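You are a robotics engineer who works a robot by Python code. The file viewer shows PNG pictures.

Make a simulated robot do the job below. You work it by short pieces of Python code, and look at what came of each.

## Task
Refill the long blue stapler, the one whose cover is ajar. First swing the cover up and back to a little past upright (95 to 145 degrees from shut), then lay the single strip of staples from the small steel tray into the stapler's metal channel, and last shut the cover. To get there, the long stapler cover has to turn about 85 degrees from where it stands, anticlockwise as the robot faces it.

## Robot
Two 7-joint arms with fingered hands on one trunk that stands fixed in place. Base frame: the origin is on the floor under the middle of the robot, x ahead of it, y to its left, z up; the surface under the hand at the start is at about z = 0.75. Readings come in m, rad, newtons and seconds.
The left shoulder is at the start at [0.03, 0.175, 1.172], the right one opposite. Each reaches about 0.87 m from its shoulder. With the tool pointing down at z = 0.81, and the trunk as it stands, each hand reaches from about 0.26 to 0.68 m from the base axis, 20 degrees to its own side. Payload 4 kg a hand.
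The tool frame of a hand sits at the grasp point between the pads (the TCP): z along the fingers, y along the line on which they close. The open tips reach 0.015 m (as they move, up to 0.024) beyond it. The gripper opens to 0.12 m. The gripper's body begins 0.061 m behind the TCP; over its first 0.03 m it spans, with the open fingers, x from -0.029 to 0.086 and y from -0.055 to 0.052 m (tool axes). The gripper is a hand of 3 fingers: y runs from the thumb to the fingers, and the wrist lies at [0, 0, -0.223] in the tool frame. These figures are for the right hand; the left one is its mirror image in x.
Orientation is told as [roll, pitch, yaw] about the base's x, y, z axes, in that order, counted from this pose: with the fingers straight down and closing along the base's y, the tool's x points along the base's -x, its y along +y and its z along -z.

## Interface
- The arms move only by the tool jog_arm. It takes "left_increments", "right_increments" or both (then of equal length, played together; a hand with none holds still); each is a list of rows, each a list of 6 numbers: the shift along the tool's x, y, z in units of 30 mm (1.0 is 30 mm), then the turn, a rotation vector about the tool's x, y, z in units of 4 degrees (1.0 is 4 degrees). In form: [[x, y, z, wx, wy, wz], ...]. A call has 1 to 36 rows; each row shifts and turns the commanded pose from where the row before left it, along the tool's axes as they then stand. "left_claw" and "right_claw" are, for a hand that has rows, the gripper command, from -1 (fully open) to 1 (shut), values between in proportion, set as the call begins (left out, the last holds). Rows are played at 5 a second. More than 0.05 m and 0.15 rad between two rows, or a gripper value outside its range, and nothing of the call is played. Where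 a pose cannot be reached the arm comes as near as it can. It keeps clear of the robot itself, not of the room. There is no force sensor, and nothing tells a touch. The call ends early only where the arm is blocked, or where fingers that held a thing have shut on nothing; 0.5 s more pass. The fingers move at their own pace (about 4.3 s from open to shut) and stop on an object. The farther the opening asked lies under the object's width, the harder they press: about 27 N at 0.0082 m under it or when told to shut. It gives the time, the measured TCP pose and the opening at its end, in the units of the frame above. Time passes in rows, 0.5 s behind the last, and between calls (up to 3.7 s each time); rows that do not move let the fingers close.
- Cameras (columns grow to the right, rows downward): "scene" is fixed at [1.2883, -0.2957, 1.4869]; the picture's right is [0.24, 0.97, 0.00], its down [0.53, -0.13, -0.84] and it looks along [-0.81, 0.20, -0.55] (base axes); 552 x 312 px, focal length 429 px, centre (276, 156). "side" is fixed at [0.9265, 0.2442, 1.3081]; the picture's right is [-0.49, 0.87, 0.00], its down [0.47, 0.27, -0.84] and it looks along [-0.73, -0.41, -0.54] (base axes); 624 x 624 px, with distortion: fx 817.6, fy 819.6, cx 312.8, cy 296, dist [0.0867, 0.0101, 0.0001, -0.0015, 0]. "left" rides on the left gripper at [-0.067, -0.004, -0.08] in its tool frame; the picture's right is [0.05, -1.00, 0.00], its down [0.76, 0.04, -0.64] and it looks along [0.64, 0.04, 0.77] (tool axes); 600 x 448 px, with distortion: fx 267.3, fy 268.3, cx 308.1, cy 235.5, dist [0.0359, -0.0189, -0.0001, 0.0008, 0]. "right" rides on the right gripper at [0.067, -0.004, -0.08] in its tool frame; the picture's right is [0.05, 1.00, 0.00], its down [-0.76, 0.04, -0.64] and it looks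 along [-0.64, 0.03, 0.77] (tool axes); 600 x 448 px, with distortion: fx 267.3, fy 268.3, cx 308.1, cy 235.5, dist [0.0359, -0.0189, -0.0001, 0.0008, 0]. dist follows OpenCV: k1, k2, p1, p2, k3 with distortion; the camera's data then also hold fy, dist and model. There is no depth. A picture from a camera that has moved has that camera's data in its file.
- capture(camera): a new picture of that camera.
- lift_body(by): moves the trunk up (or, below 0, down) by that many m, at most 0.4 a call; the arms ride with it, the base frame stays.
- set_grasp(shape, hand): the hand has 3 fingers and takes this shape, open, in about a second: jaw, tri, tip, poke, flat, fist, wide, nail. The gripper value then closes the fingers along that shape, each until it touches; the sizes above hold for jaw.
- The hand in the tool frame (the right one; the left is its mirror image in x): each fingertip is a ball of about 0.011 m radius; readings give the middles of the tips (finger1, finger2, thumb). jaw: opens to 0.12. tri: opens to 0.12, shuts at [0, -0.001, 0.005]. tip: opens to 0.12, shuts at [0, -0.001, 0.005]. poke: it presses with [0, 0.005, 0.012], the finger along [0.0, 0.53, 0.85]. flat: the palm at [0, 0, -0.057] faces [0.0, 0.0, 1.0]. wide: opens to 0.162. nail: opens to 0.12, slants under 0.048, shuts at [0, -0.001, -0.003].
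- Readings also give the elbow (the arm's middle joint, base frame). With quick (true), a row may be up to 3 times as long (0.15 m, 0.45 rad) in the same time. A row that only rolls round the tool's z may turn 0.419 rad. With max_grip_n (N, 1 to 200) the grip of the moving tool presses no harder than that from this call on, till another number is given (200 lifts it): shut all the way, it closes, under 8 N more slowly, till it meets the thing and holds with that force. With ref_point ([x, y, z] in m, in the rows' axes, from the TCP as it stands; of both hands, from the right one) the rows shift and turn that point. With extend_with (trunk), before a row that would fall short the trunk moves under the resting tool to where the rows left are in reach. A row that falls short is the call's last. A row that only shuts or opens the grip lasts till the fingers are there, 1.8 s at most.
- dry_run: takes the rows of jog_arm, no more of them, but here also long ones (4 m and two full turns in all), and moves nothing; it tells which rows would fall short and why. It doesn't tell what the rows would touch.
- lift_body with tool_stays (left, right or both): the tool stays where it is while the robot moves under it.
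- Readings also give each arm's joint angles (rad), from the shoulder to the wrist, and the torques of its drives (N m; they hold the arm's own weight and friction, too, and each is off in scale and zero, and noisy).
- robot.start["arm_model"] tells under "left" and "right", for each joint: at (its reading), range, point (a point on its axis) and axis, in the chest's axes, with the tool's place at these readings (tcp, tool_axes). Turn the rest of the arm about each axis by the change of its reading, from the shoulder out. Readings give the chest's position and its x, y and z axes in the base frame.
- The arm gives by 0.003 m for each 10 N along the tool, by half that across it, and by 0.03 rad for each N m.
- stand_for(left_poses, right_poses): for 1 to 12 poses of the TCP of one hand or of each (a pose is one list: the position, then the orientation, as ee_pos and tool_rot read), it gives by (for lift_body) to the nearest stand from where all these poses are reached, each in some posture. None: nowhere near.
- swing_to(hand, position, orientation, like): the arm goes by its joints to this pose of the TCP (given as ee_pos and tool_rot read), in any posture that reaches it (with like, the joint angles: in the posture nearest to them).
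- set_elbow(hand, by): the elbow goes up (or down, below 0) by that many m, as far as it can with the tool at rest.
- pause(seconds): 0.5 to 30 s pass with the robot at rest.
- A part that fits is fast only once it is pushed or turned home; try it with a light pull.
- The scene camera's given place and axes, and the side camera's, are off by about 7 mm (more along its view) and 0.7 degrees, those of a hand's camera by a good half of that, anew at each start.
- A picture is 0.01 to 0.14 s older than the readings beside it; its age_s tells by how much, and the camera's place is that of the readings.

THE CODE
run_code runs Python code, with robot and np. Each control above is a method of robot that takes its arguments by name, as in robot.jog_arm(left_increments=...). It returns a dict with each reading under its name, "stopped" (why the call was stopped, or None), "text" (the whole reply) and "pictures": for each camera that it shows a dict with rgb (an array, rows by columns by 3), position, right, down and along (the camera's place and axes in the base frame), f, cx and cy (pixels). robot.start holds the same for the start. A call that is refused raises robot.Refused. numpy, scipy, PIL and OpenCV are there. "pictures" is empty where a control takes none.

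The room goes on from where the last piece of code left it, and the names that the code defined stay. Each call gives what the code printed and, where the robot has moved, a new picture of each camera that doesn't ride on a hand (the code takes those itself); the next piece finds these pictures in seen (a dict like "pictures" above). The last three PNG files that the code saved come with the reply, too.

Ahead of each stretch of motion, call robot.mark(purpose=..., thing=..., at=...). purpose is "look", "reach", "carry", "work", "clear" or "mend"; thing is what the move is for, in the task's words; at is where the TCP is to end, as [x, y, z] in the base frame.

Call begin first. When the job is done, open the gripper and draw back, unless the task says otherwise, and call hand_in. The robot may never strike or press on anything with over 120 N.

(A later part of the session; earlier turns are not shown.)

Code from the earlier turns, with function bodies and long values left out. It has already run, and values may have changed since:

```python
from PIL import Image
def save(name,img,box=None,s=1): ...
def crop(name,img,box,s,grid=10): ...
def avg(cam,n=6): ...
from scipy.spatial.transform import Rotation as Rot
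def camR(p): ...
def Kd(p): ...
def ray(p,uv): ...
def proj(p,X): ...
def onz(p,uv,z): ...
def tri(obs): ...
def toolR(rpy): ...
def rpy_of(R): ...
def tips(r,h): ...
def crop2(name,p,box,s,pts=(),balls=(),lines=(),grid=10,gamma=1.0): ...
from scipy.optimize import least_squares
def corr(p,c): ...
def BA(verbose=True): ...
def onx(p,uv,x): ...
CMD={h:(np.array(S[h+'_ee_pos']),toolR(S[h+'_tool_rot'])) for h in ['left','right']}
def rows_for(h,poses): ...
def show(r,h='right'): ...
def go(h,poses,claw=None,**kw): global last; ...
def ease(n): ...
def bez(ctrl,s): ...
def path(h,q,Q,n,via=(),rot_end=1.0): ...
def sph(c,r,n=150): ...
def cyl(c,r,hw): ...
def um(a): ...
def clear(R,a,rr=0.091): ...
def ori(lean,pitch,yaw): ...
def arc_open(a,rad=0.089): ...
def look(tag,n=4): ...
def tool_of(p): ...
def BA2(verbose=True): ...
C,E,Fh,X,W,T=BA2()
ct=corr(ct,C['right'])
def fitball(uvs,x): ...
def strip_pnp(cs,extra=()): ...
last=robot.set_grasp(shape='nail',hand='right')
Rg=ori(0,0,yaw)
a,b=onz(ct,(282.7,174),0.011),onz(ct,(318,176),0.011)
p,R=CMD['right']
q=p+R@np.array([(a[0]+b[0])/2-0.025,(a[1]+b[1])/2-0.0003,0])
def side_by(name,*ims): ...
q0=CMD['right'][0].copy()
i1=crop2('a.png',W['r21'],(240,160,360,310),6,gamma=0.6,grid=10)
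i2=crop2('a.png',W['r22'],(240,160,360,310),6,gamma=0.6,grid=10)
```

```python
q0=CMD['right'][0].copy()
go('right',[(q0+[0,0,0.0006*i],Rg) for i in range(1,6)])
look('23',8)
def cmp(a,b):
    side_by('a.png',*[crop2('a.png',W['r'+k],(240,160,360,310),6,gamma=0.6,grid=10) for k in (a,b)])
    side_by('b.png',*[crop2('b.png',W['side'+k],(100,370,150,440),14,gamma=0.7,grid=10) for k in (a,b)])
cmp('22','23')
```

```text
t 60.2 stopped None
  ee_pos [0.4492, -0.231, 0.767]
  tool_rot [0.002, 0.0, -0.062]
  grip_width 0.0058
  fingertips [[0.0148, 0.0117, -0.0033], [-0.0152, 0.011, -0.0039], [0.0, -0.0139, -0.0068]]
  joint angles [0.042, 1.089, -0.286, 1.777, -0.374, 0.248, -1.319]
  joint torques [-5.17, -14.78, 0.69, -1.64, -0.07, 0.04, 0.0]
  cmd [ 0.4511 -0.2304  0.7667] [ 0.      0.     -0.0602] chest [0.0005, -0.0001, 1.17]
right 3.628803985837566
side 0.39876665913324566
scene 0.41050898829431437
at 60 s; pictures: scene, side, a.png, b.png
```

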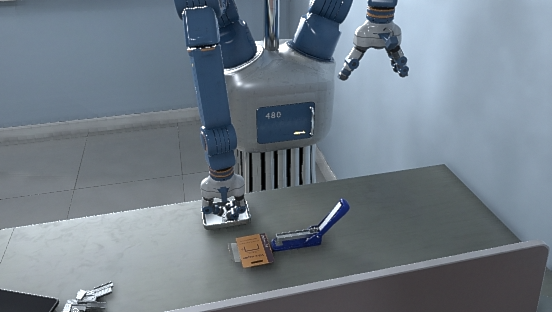

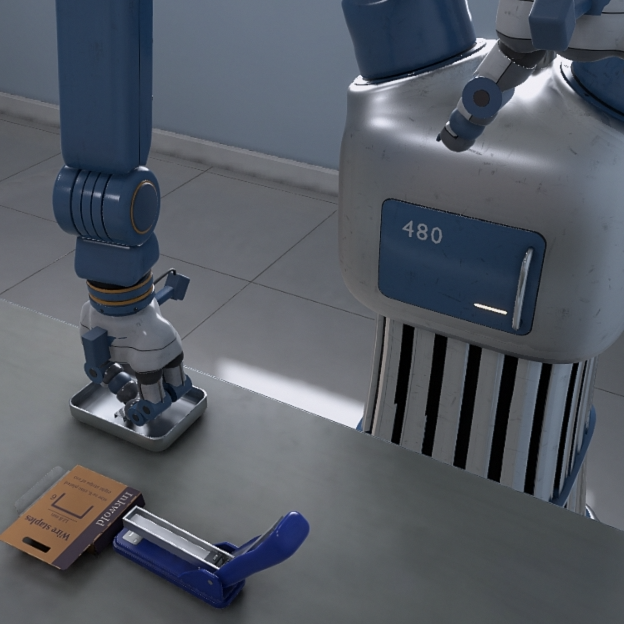

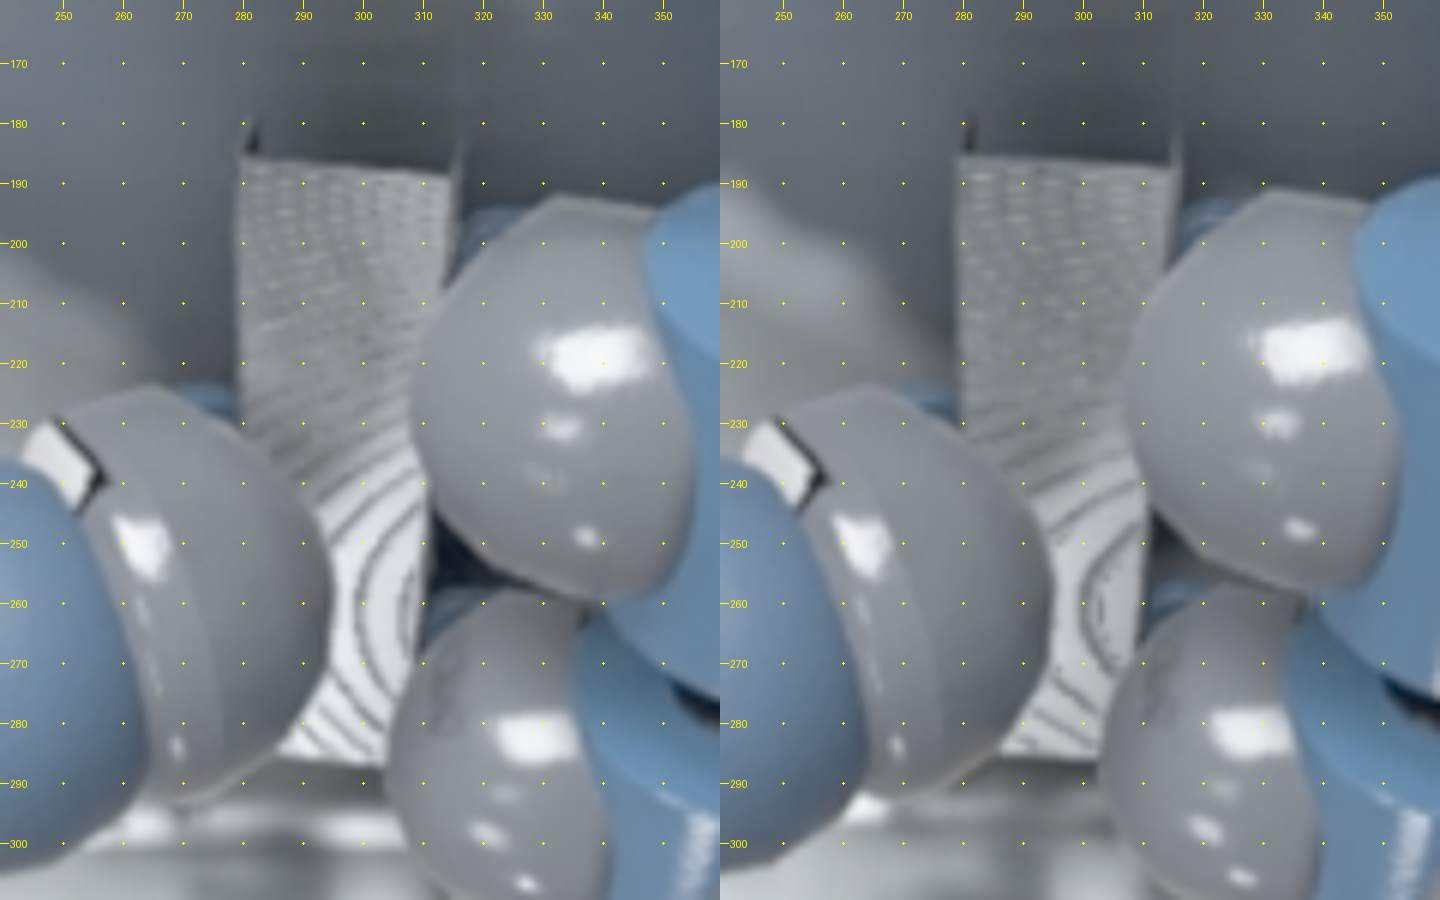

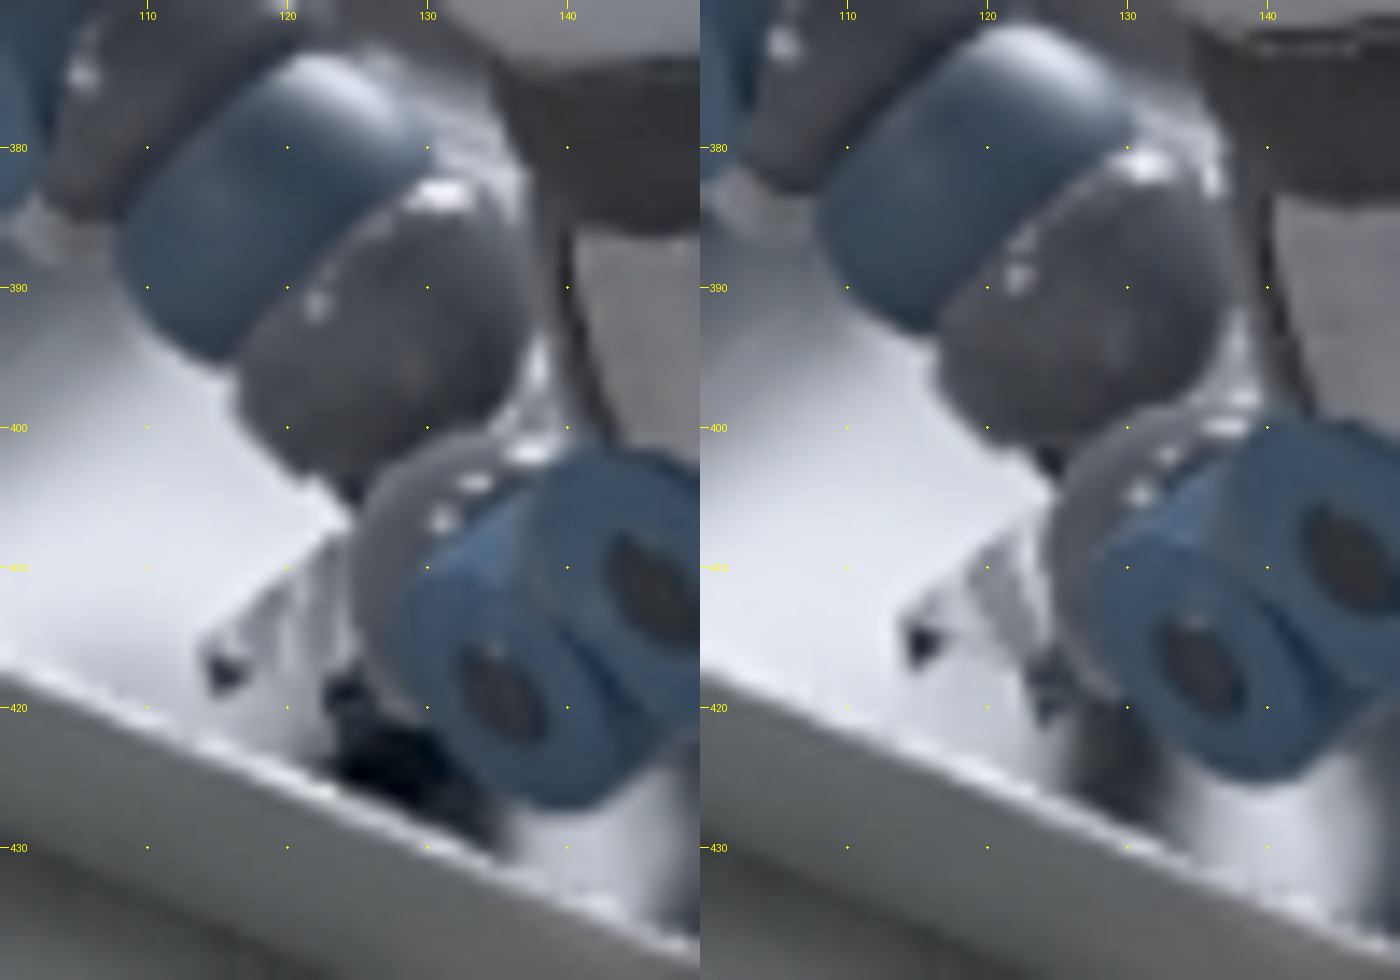

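```python
q0=CMD['right'][0].copy()
go('right',path('right',q0+[0,0,0.008],Rg,6))
look('24',8); cmp('23','24')
```

```text
t 61.8 stopped None
  ee_pos [0.4487, -0.2315, 0.7764]
  tool_rot [0.002, 0.0, -0.062]
  grip_width 0.0058
  fingertips [[0.0148, 0.0117, -0.0033], [-0.0152, 0.011, -0.0039], [0.0, -0.0139, -0.0068]]
  joint angles [0.037, 1.066, -0.284, 1.789, -0.374, 0.26, -1.319]
  joint torques [-4.93, -14.8, 1.01, -2.04, -0.03, 0.16, -0.05]
  cmd [ 0.4511 -0.2304  0.7747] [ 0.      0.     -0.0602] chest [0.0006, -0.0001, 1.17]
right 3.5945452922066505
side 0.3993410824841113
scene 0.41039286046079526
at 62 s; pictures: scene, side, a.png, b.png
```

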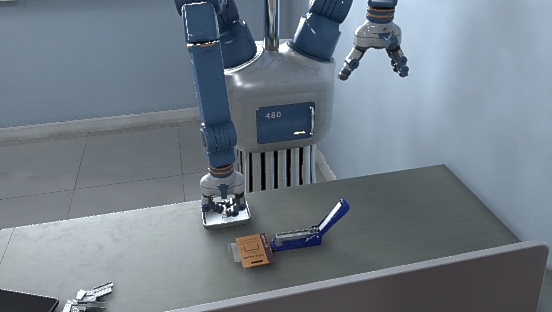

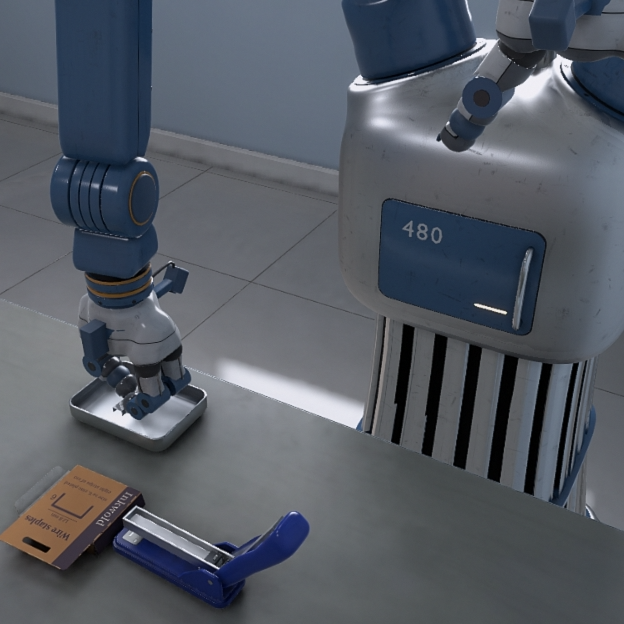

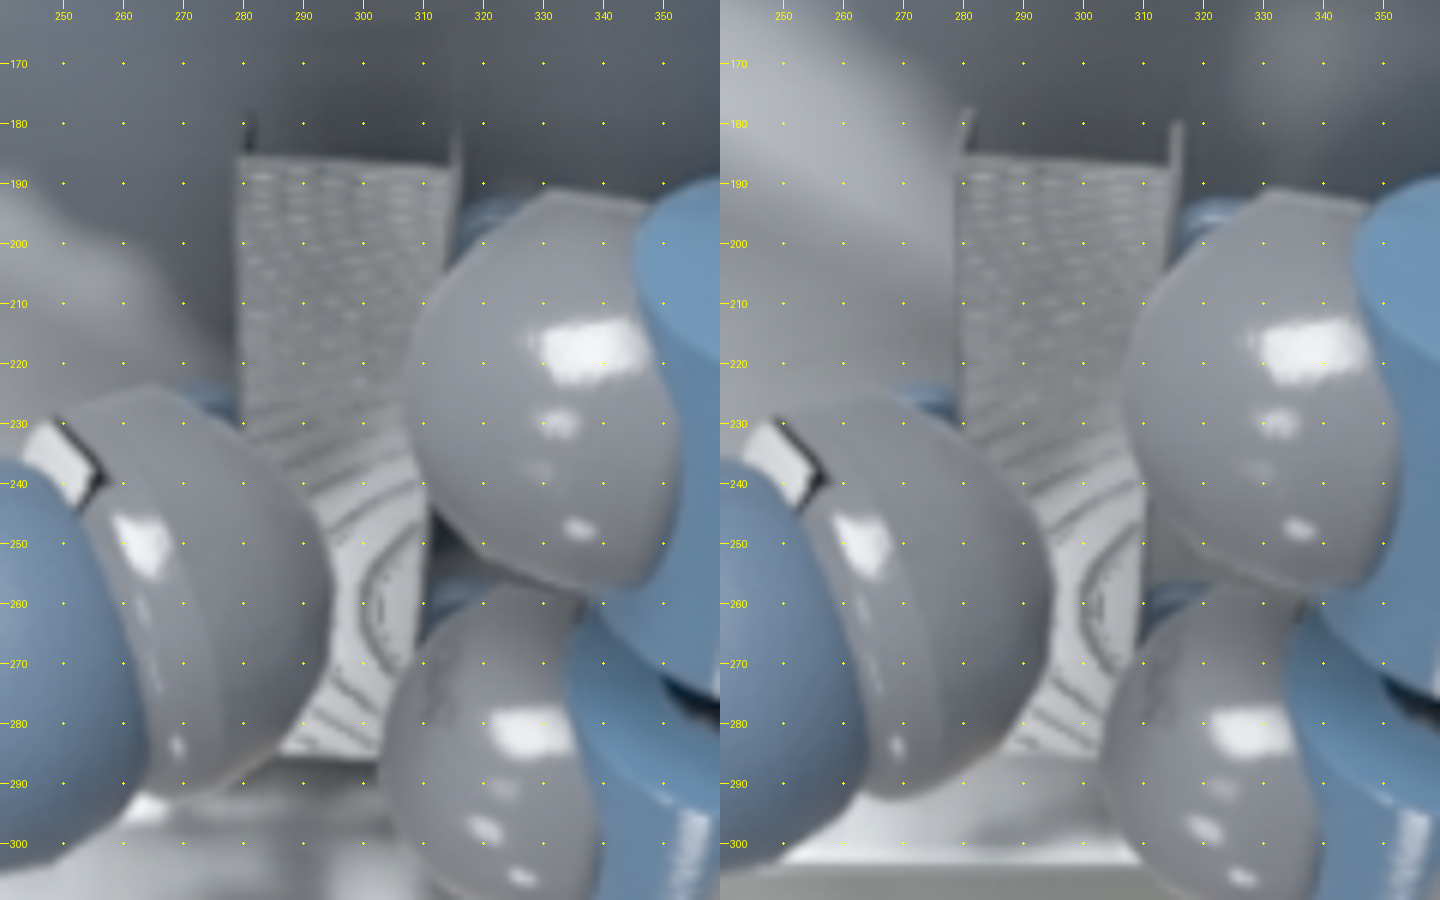

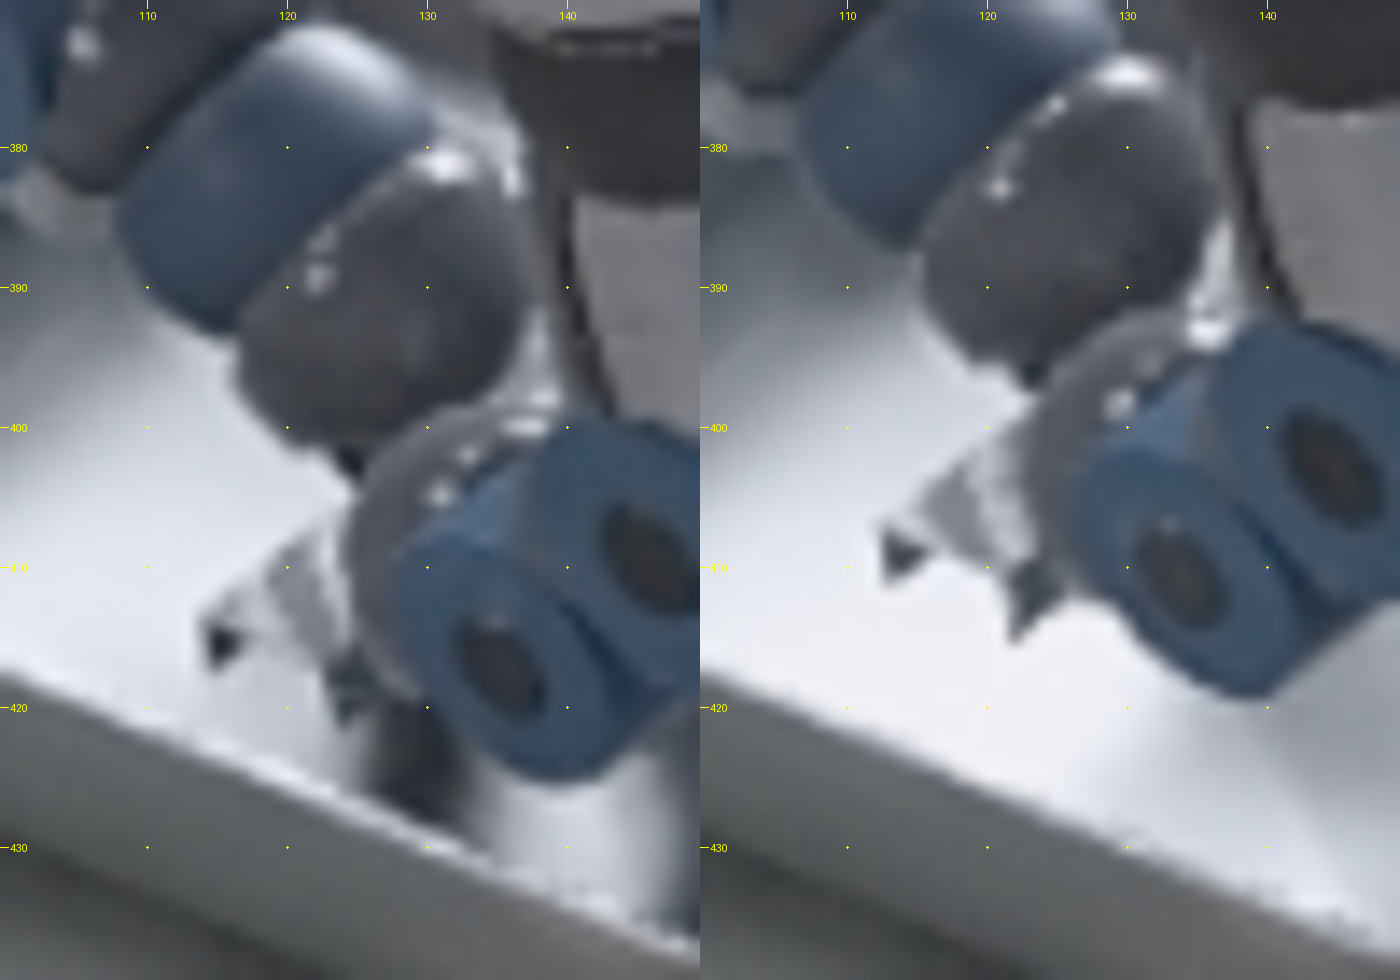

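```python
Rc=ori(0,0,-92.35)
q0=CMD['right'][0].copy(); q=np.array([0.5848,-0.0905,0.808])
robot.mark(purpose='carry',thing='strip of staples',at=[0.585,-0.0905,0.794])
pp=path('right',q,Rc,20,via=[q0+[0,0,0.075],(0.575,-0.10,0.835)],rot_end=0.95)
d=robot.dry_run(right_increments=rows_for('right',pp))['text']; print(d)
if d.startswith('every row'):
    go('right',pp)
    look('25',8)
    crop2('a.png',W['r25'],(200,0,400,320),4.5,gamma=0.7,grid=10)
    crop2('b.png',W['side25'],(90,440,270,610),6.5,gamma=0.7,grid=10)
    crop2('c.png',W['scene25'],(260,190,350,260),12,gamma=0.7,grid=10)
```

```text
every row is in reach
right fingertips at the last pose, as now bent (base frame): [[0.595, -0.077, 0.812], [0.593, -0.107, 0.812], [0.569, -0.091, 0.815]]
t 66.1 stopped None
  ee_pos [0.5836, -0.0916, 0.8084]
  tool_rot [-0.001, 0.002, -1.607]
  grip_width 0.0058
  fingertips [[0.0148, 0.0117, -0.0033], [-0.0152, 0.011, -0.0039], [0.0, -0.0139, -0.0068]]
  joint angles [-0.337, 1.377, -0.536, 1.15, 0.274, 0.742, 0.026]
  joint torques [-5.96, -17.76, -0.98, -3.87, -0.06, -0.02, -0.07]
  cmd [ 0.5848 -0.0905  0.808 ] [ 0.      0.     -1.6118] chest [0.0006, -0.0001, 1.17]
right 2.1536231753768424
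side 0.3990941061253561
scene 0.41028447448284405
at 66 s; pictures: scene, side, a.png, b.png, c.png
```

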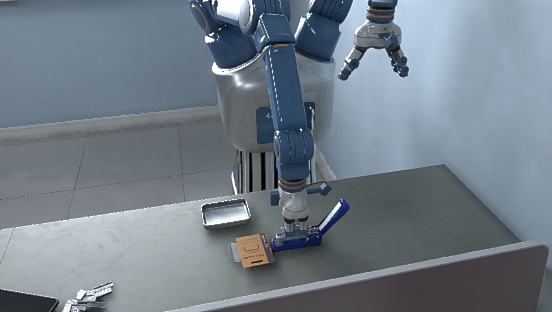

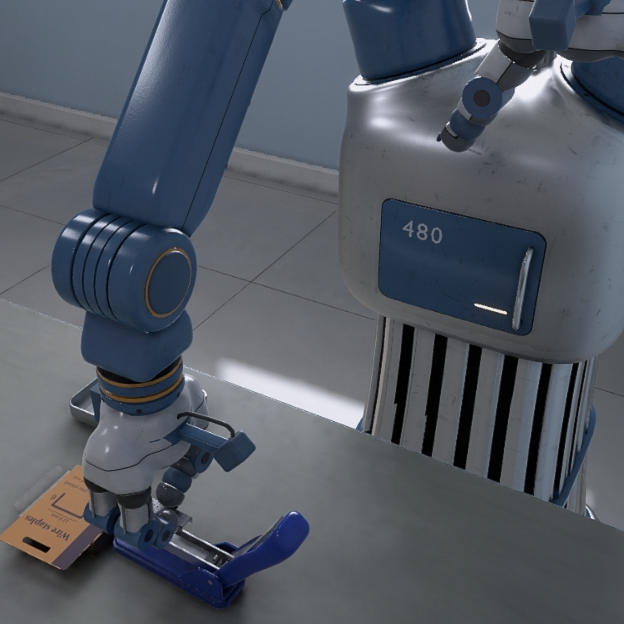

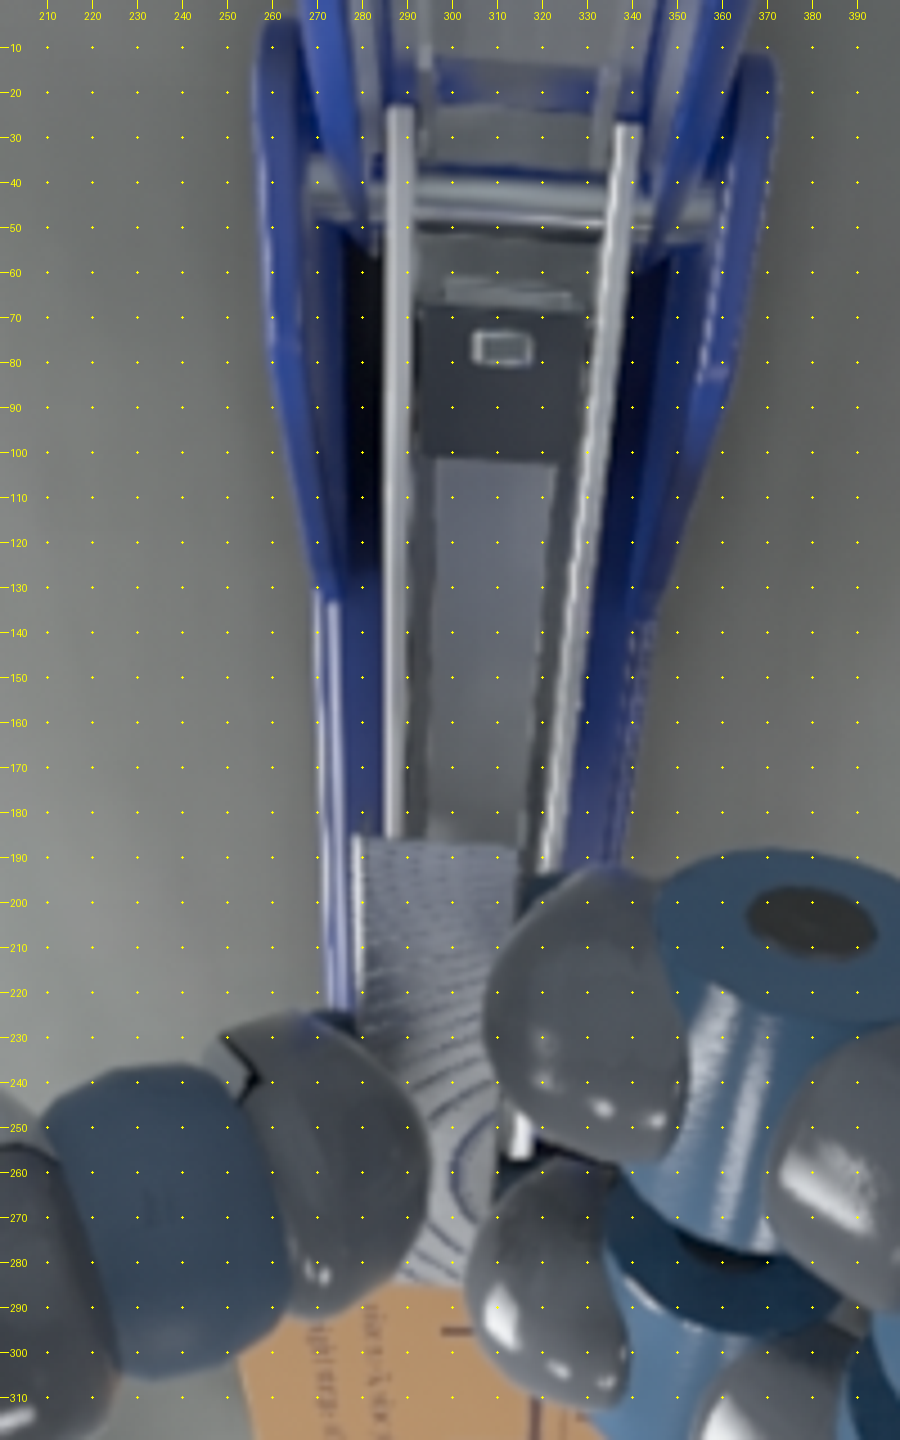

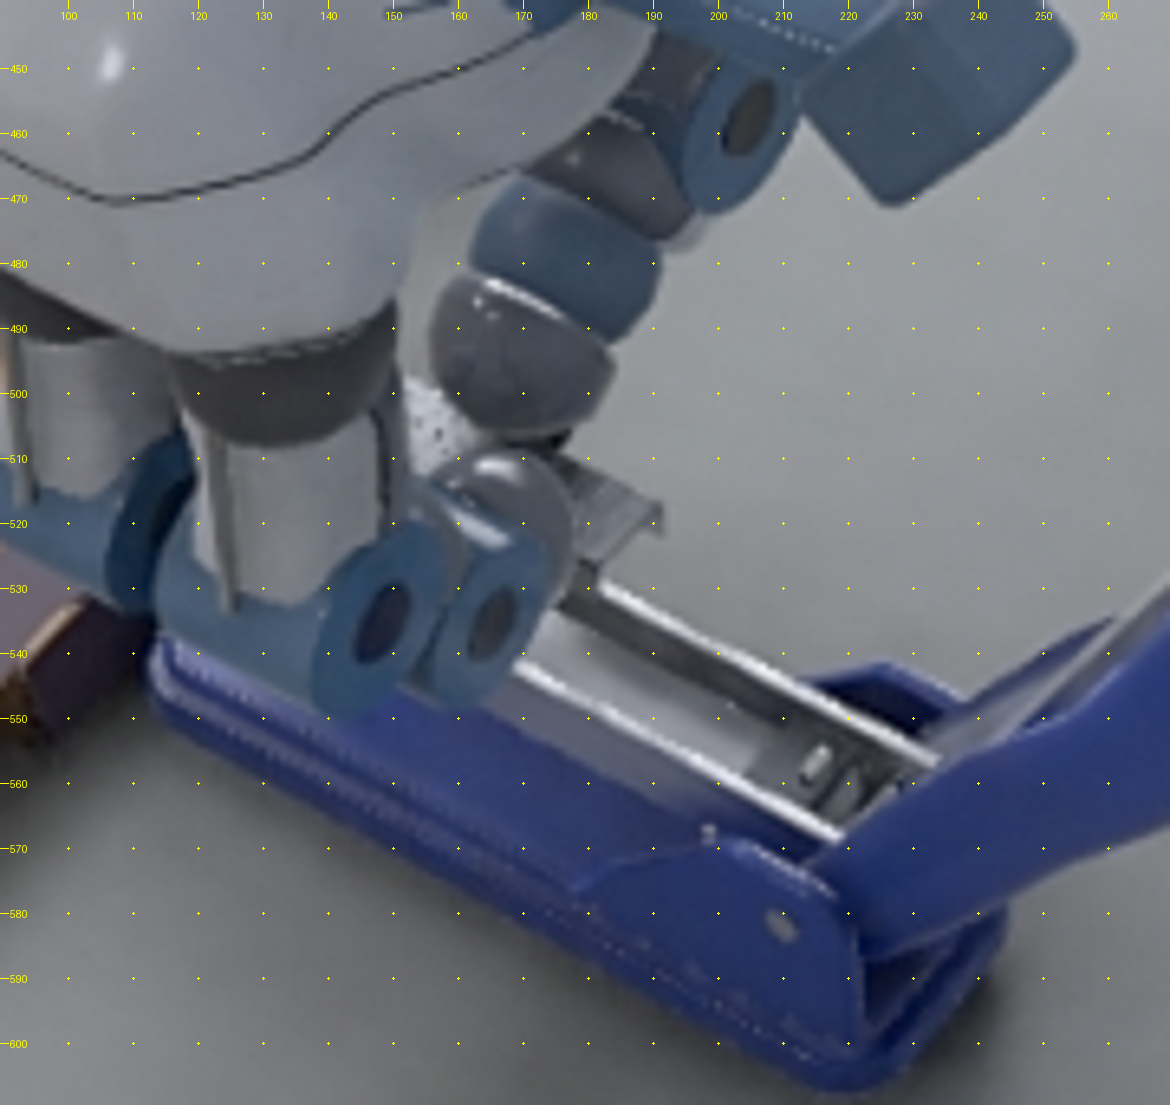

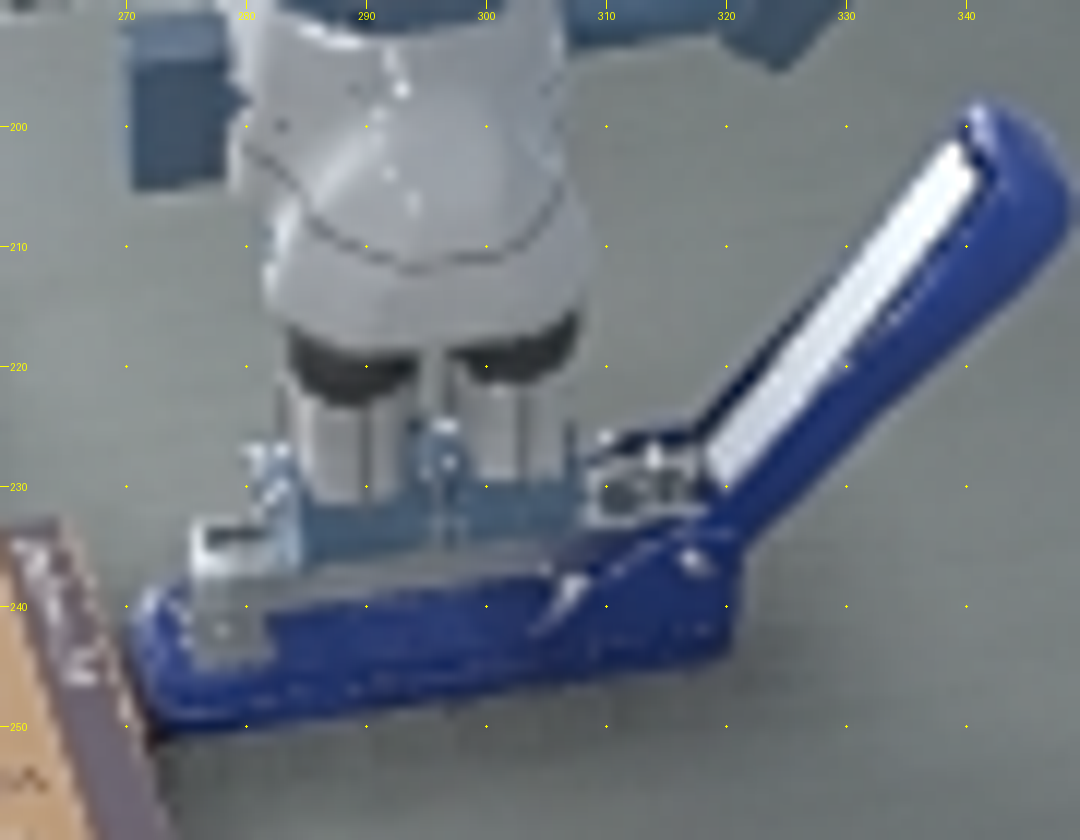

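```python
def edges(p,v,u0,u1):
    g=np.asarray(p['rgb'])[v-1:v+2,:,:2].mean((0,2)); d=np.diff(g); out=[]
    for sgn in (1,-1):
        s=sgn*d; i=u0+np.argmax(s[u0:u1]); w=np.clip(s[i-1:i+2],0,None); out.append((w@np.arange(i-1,i+2))/w.sum()+0.5)
    return out
def rails(p,z,yc,vs,pr=True):
    o=[]
    for v in vs:
        x=onz(ct,(305,v),z)[0]; ul,ur=proj(ct,[[x,yc-0.008,z],[x,yc+0.008,z]])[:,0]
        e=edges(p,v,int(ul-5),int(ul+5))+edges(p,v,int(ur-5),int(ur+5)); y=[onz(ct,(u,v),z)[1] for u in e]; o.append([x,*y])
        if pr: print(v,np.round(e,1),np.round(1000*np.array([x,*y]),2),'c %.2f w %.2f'%(250*sum(y),500*(y[2]+y[3]-y[0]-y[1])))
    o=np.array(o); print('centre fit',np.polyfit(o[:,0],o[:,1:].mean(1),1)*1000); return o
o=rails(W['r25'],0.021,0.0015,range(30,181,15))
print('rear end',onz(ct,(286,22.5),0.021),'follower',onz(ct,(309,101.7),0.023),'r rail',onz(ct,(315,253),0.021))
# strip in the hand, 6 dof
obj=np.array([[0.025,-0.0064,0],[0.025,0.0064,0],[0.025,-0.0061,0.006],[0.025,0.0061,0.006]])
uv=np.array([(278,184.7),(316,187.2),(280.7,177.5),(315.7,179.5)])
def f(x):
    R=Rot.from_rotvec(x[3:]).as_matrix(); pr=lambda P:proj(ct,np.array(P)@R.T+x[:3])
    L=pr([[0.025,-0.0064,0],[-0.025,-0.0064,0]]); Rr=pr([[0.025,0.0064,0],[-0.025,0.0064,0]])
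    return np.r_[(pr(obj)-uv).ravel(),np.interp(220,L[:,1],L[:,0])-278.5,np.interp(262,Rr[:,1],Rr[:,0])-309.6,np.interp(295,[L[1,0],Rr[1,0]],[L[1,1],Rr[1,1]])-285.5,x[4]*100]
s=least_squares(f,[0,-0.001,0.003,0,0,0],x_scale=0.01); print(s.x,np.round(s.fun,1)); SX=s.x
crop2('a.png',W['r25'],(265,150,335,300),10,gamma=0.6,grid=10)
```

```text
30 [285.8 287.7 336.2 337.9] [64.92 -6.48 -5.93  7.97  8.46] c 1.00 w 14.42
45 [285.5 287.7 334.7 336.8] [61.45 -6.56 -5.91  7.96  8.56] c 1.01 w 14.50
60 [285.3 287.7 333.1 338.7] [57.78 -6.61 -5.91  7.91  9.61] c 1.25 w 15.02
75 [285.3 287.6 331.6 337.4] [53.88 -6.65 -5.91  7.9   9.71] c 1.26 w 15.09
90 [285.  287.6 330.1 335.8] [49.73 -6.73 -5.88  7.86  9.72] c 1.24 w 15.09
105 [285.  287.2 328.6 333.9] [45.29 -6.75 -6.01  7.86  9.64] c 1.19 w 15.13
120 [285.  289.8 327.1 328.8] [40.54 -6.76 -5.09  7.83  8.41] c 1.10 w 14.05
135 [285.  286.8 325.1 330.6] [35.44 -6.77 -6.13  7.63  9.59] c 1.08 w 15.06
150 [285.  286.8 323.6 328.8] [29.95 -6.78 -6.14  7.61  9.54] c 1.06 w 15.03
165 [285.1 289.3 322.4 327.2] [24.03 -6.79 -5.16  7.67  9.52] c 1.31 w 14.57
180 [285.1 286.8 321.1 325.7] [17.63 -6.8  -6.09  7.71  9.56] c 1.10 w 15.08
centre fit [-0.8529  1.1829]
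rear end [ 0.0663 -0.0064  0.021 ] follower [0.0459 0.0013 0.023 ] r rail [-0.0224  0.0081  0.021 ]
[-0.     -0.0015  0.0023 -0.0226 -0.0038  0.0051] [-0.2  0.5  0.3  0.6  0.  -0.7 -0.1 -0.3 -0.2  0.2 -0.3 -0.4]
at 66 s; pictures: a.png
```

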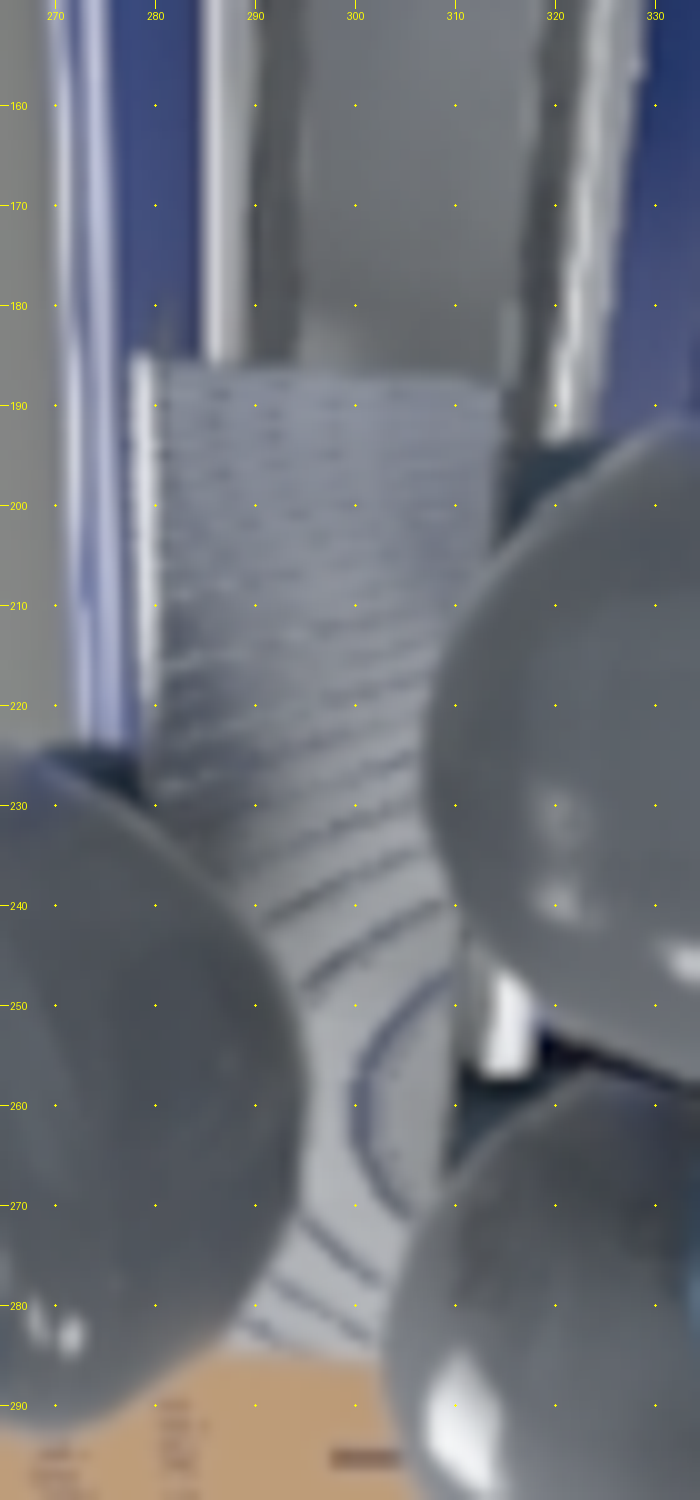

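```python
q0=CMD['right'][0].copy(); q=q0+Rc@np.array([0,0.0027,0.011])
go('right',path('right',q,Rc,6,via=[q0+Rc@np.array([0,0.0027,0.003])]))
look('26',8)
def prof(p,v,u0=270,u1=335):
    g=np.asarray(p['rgb'])[v-1:v+2,:,:2].mean((0,2)); print(v,' '.join('%d'%x for x in g[u0:u1]))
def rails2(p,z,yc,vs):
    o=[]
    for v in vs:
        g=np.asarray(p['rgb'])[v-1:v+2,:,:2].mean((0,2)); d=np.diff(g)
        x=onz(ct,(305,v),z)[0]; us=proj(ct,[[x,yc+a,z] for a in (-0.0082,-0.0065,0.0065,0.0082)])[:,0]; e=[]
        for u,sg in zip(us,(1,-1,1,-1)):
            s=sg*d; u0=int(round(u-0.5))-1; i=u0+np.argmax(s[u0:u0+3]); w=np.clip(s[i-1:i+2],1e-6,None); e.append((w@np.arange(i-1,i+2))/w.sum()+0.5)
        y=[onz(ct,(u,v),z)[1] for u in e]; o.append([x,*y])
        print(v,np.round(e,1),np.round(1000*np.array([x,*y]),2),'c %.2f wo %.2f wi %.2f'%(500*(y[0]+y[3]),1000*(y[3]-y[0]),1000*(y[2]-y[1])))
    return np.array(o)
o=rails2(W['r26'],0.010,-0.0012,range(30,181,15))
crop2('a.png',W['r26'],(230,0,370,300),5,gamma=0.7,grid=10)
crop2('b.png',W['side26'],(110,480,240,590),9,gamma=0.7,grid=10)
crop2('c.png',W['r26'],(265,150,335,230),14,gamma=0.6,grid=10)
```

```text
t 67.5 stopped None
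  ee_pos [0.5866, -0.0919, 0.7971]
  tool_rot [0.001, 0.002, -1.607]
  grip_width 0.0058
  fingertips [[0.0148, 0.0117, -0.0033], [-0.0152, 0.011, -0.0039], [0.0, -0.0139, -0.0068]]
  joint angles [-0.319, 1.41, -0.532, 1.107, 0.272, 0.745, 0.03]
  joint torques [-5.68, -17.22, -1.0, -4.33, -0.05, 0.16, 0.01]
  cmd [ 0.5875 -0.0906  0.797 ] [ 0.      0.     -1.6118] chest [0.0006, -0.0001, 1.17]
right 2.3994526513554946
side 0.39889678185952226
scene 0.4096844806763285
30 [270.7 276.9 328.2 333.9] [65.43 -9.54 -7.95  5.1   6.55] c -1.49 wo 16.08 wi 13.05
45 [271.1 276.6 326.2 332.9] [62.36 -9.53 -8.1   4.89  6.64] c -1.45 wo 16.17 wi 12.99
60 [271.  280.2 325.  331.4] [59.1  -9.67 -7.21  4.91  6.61] c -1.53 wo 16.27 wi 12.11
75 [271.5 277.7 324.  330. ] [55.64 -9.66 -7.94  4.94  6.62] c -1.52 wo 16.29 wi 12.88
90 [272.  277.7 322.5 328.5] [51.96 -9.66 -8.01  4.86  6.58] c -1.54 wo 16.24 wi 12.87
105 [272.  277.8 321.1 327.1] [48.02 -9.79 -8.06  4.79  6.58] c -1.61 wo 16.38 wi 12.85
120 [272.7 277.9 320.  325.5] [43.81 -9.72 -8.14  4.84  6.52] c -1.60 wo 16.24 wi 12.98
135 [273.  278.3 321.5 324.2] [39.28 -9.79 -8.1   5.68  6.54] c -1.62 wo 16.32 wi 13.78
150 [273.3 278.5 317.5 322.9] [34.42 -9.84 -8.13  4.79  6.57] c -1.63 wo 16.40 wi 12.91
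165 [274.  278.8 315.9 321.8] [29.16 -9.77 -8.13  4.64  6.68] c -1.55 wo 16.45 wi 12.77
180 [274.  281.4 315.1 319.9] [23.48 -9.93 -7.27  4.75  6.47] c -1.73 wo 16.40 wi 12.02
at 67 s; pictures: scene, side, a.png, b.png, c.png
```

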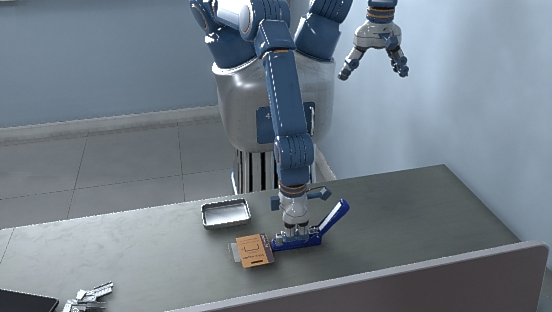

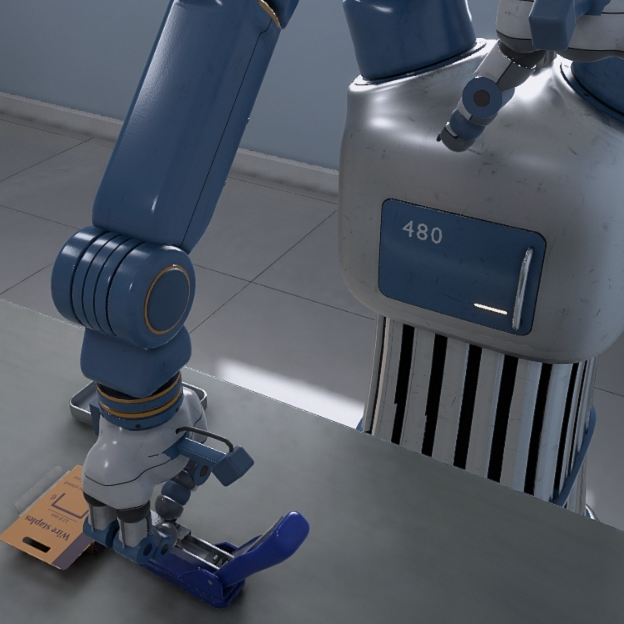

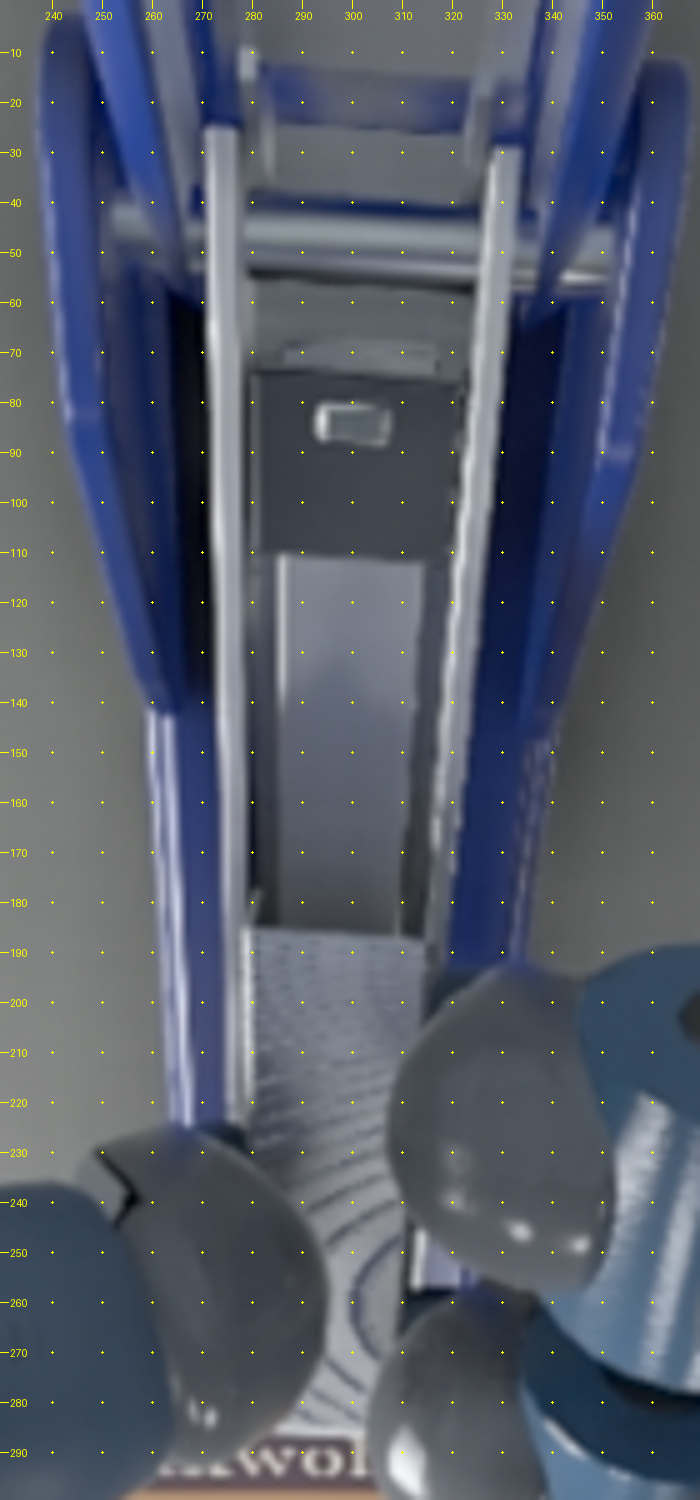

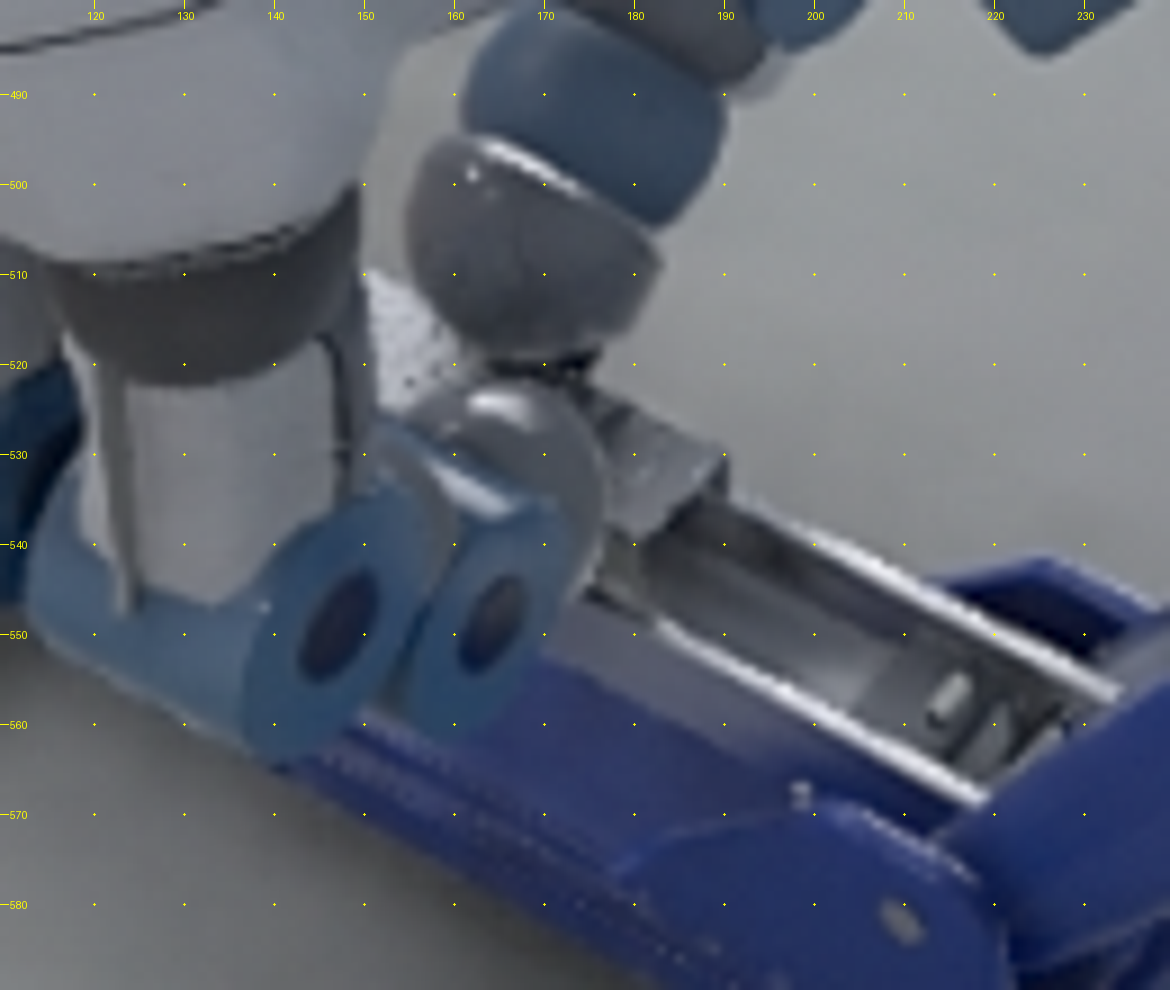

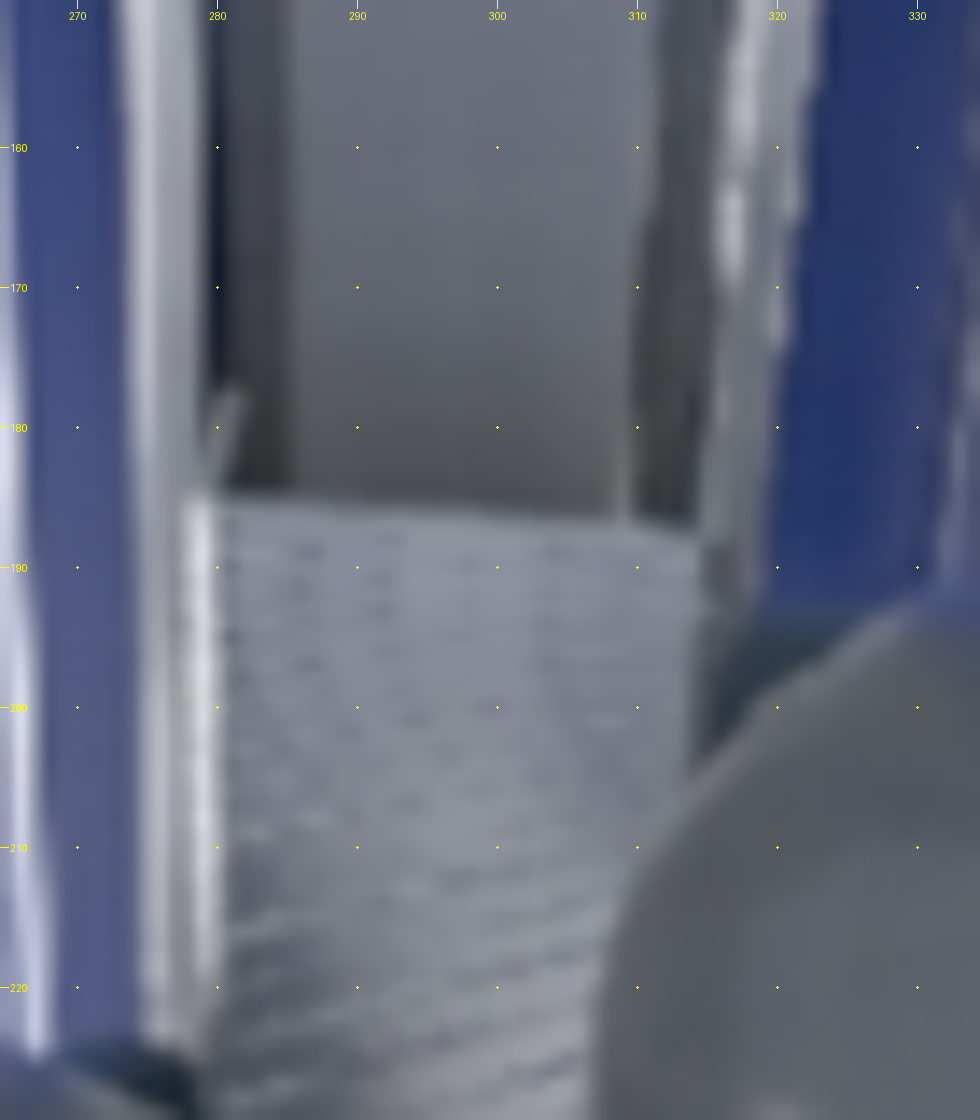

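```python
q0=CMD['right'][0].copy(); q=q0+Rc@np.array([0,-0.0005,0.001])
go('right',path('right',q,Rc,2))
look('27',8)
o=rails2(W['r27'],0.009,-0.0012,range(45,181,15))
side_by('c.png',*[crop2('c.png',W[k],(265,150,335,295),10,gamma=0.6,grid=10) for k in ('r26','r27')])
crop2('b.png',W['side27'],(110,480,240,590),9,gamma=0.7,grid=10)
```

```text
t 68.2 stopped None
  ee_pos [0.5862, -0.0906, 0.797]
  tool_rot [0.001, 0.002, -1.607]
  grip_width 0.0052
  fingertips [[0.0148, 0.0117, -0.0033], [-0.0152, 0.011, -0.0039], [0.0, -0.0139, -0.0068]]
  joint angles [-0.321, 1.41, -0.532, 1.112, 0.272, 0.742, 0.03]
  joint torques [-6.05, -17.46, -1.07, -4.13, -0.06, 0.07, -0.04]
  cmd [ 0.587  -0.0906  0.796 ] [ 0.      0.     -1.6118] chest [0.0006, -0.0001, 1.17]
right 5.791768106429015
side 0.39859587305500765
scene 0.41104027313266445
45 [272.6 278.5 328.7 334.9] [62.44 -9.03 -7.49  5.49  7.09] c -0.97 wo 16.13 wi 12.98
60 [272.9 279.  327.  333.3] [59.22 -9.06 -7.43  5.39  7.06] c -1.00 wo 16.11 wi 12.82
75 [273.  279.5 326.  332.3] [55.8  -9.15 -7.35  5.45  7.16] c -0.99 wo 16.31 wi 12.80
90 [273.4 279.3 324.7 330.7] [52.16 -9.14 -7.47  5.43  7.14] c -1.00 wo 16.28 wi 12.90
105 [273.5 279.3 323.1 329. ] [48.27 -9.22 -7.53  5.33  7.07] c -1.08 wo 16.29 wi 12.86
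120 [274.  279.5 322.1 327.7] [44.1  -9.21 -7.55  5.41  7.12] c -1.04 wo 16.33 wi 12.96
135 [274.4 279.6 320.1 326. ] [39.63 -9.23 -7.59  5.18  7.03] c -1.10 wo 16.27 wi 12.77
150 [274.5 279.8 319.1 324.5] [34.82 -9.32 -7.6   5.25  7.02] c -1.15 wo 16.34 wi 12.84
165 [275.1 280.2 317.1 323.2] [29.63 -9.28 -7.53  5.    7.07] c -1.11 wo 16.34 wi 12.53
180 [275.2 280.5 315.  321.9] [24.02 -9.4  -7.51  4.69  7.1 ] c -1.15 wo 16.50 wi 12.20
at 68 s; pictures: scene, side, c.png, b.png
```

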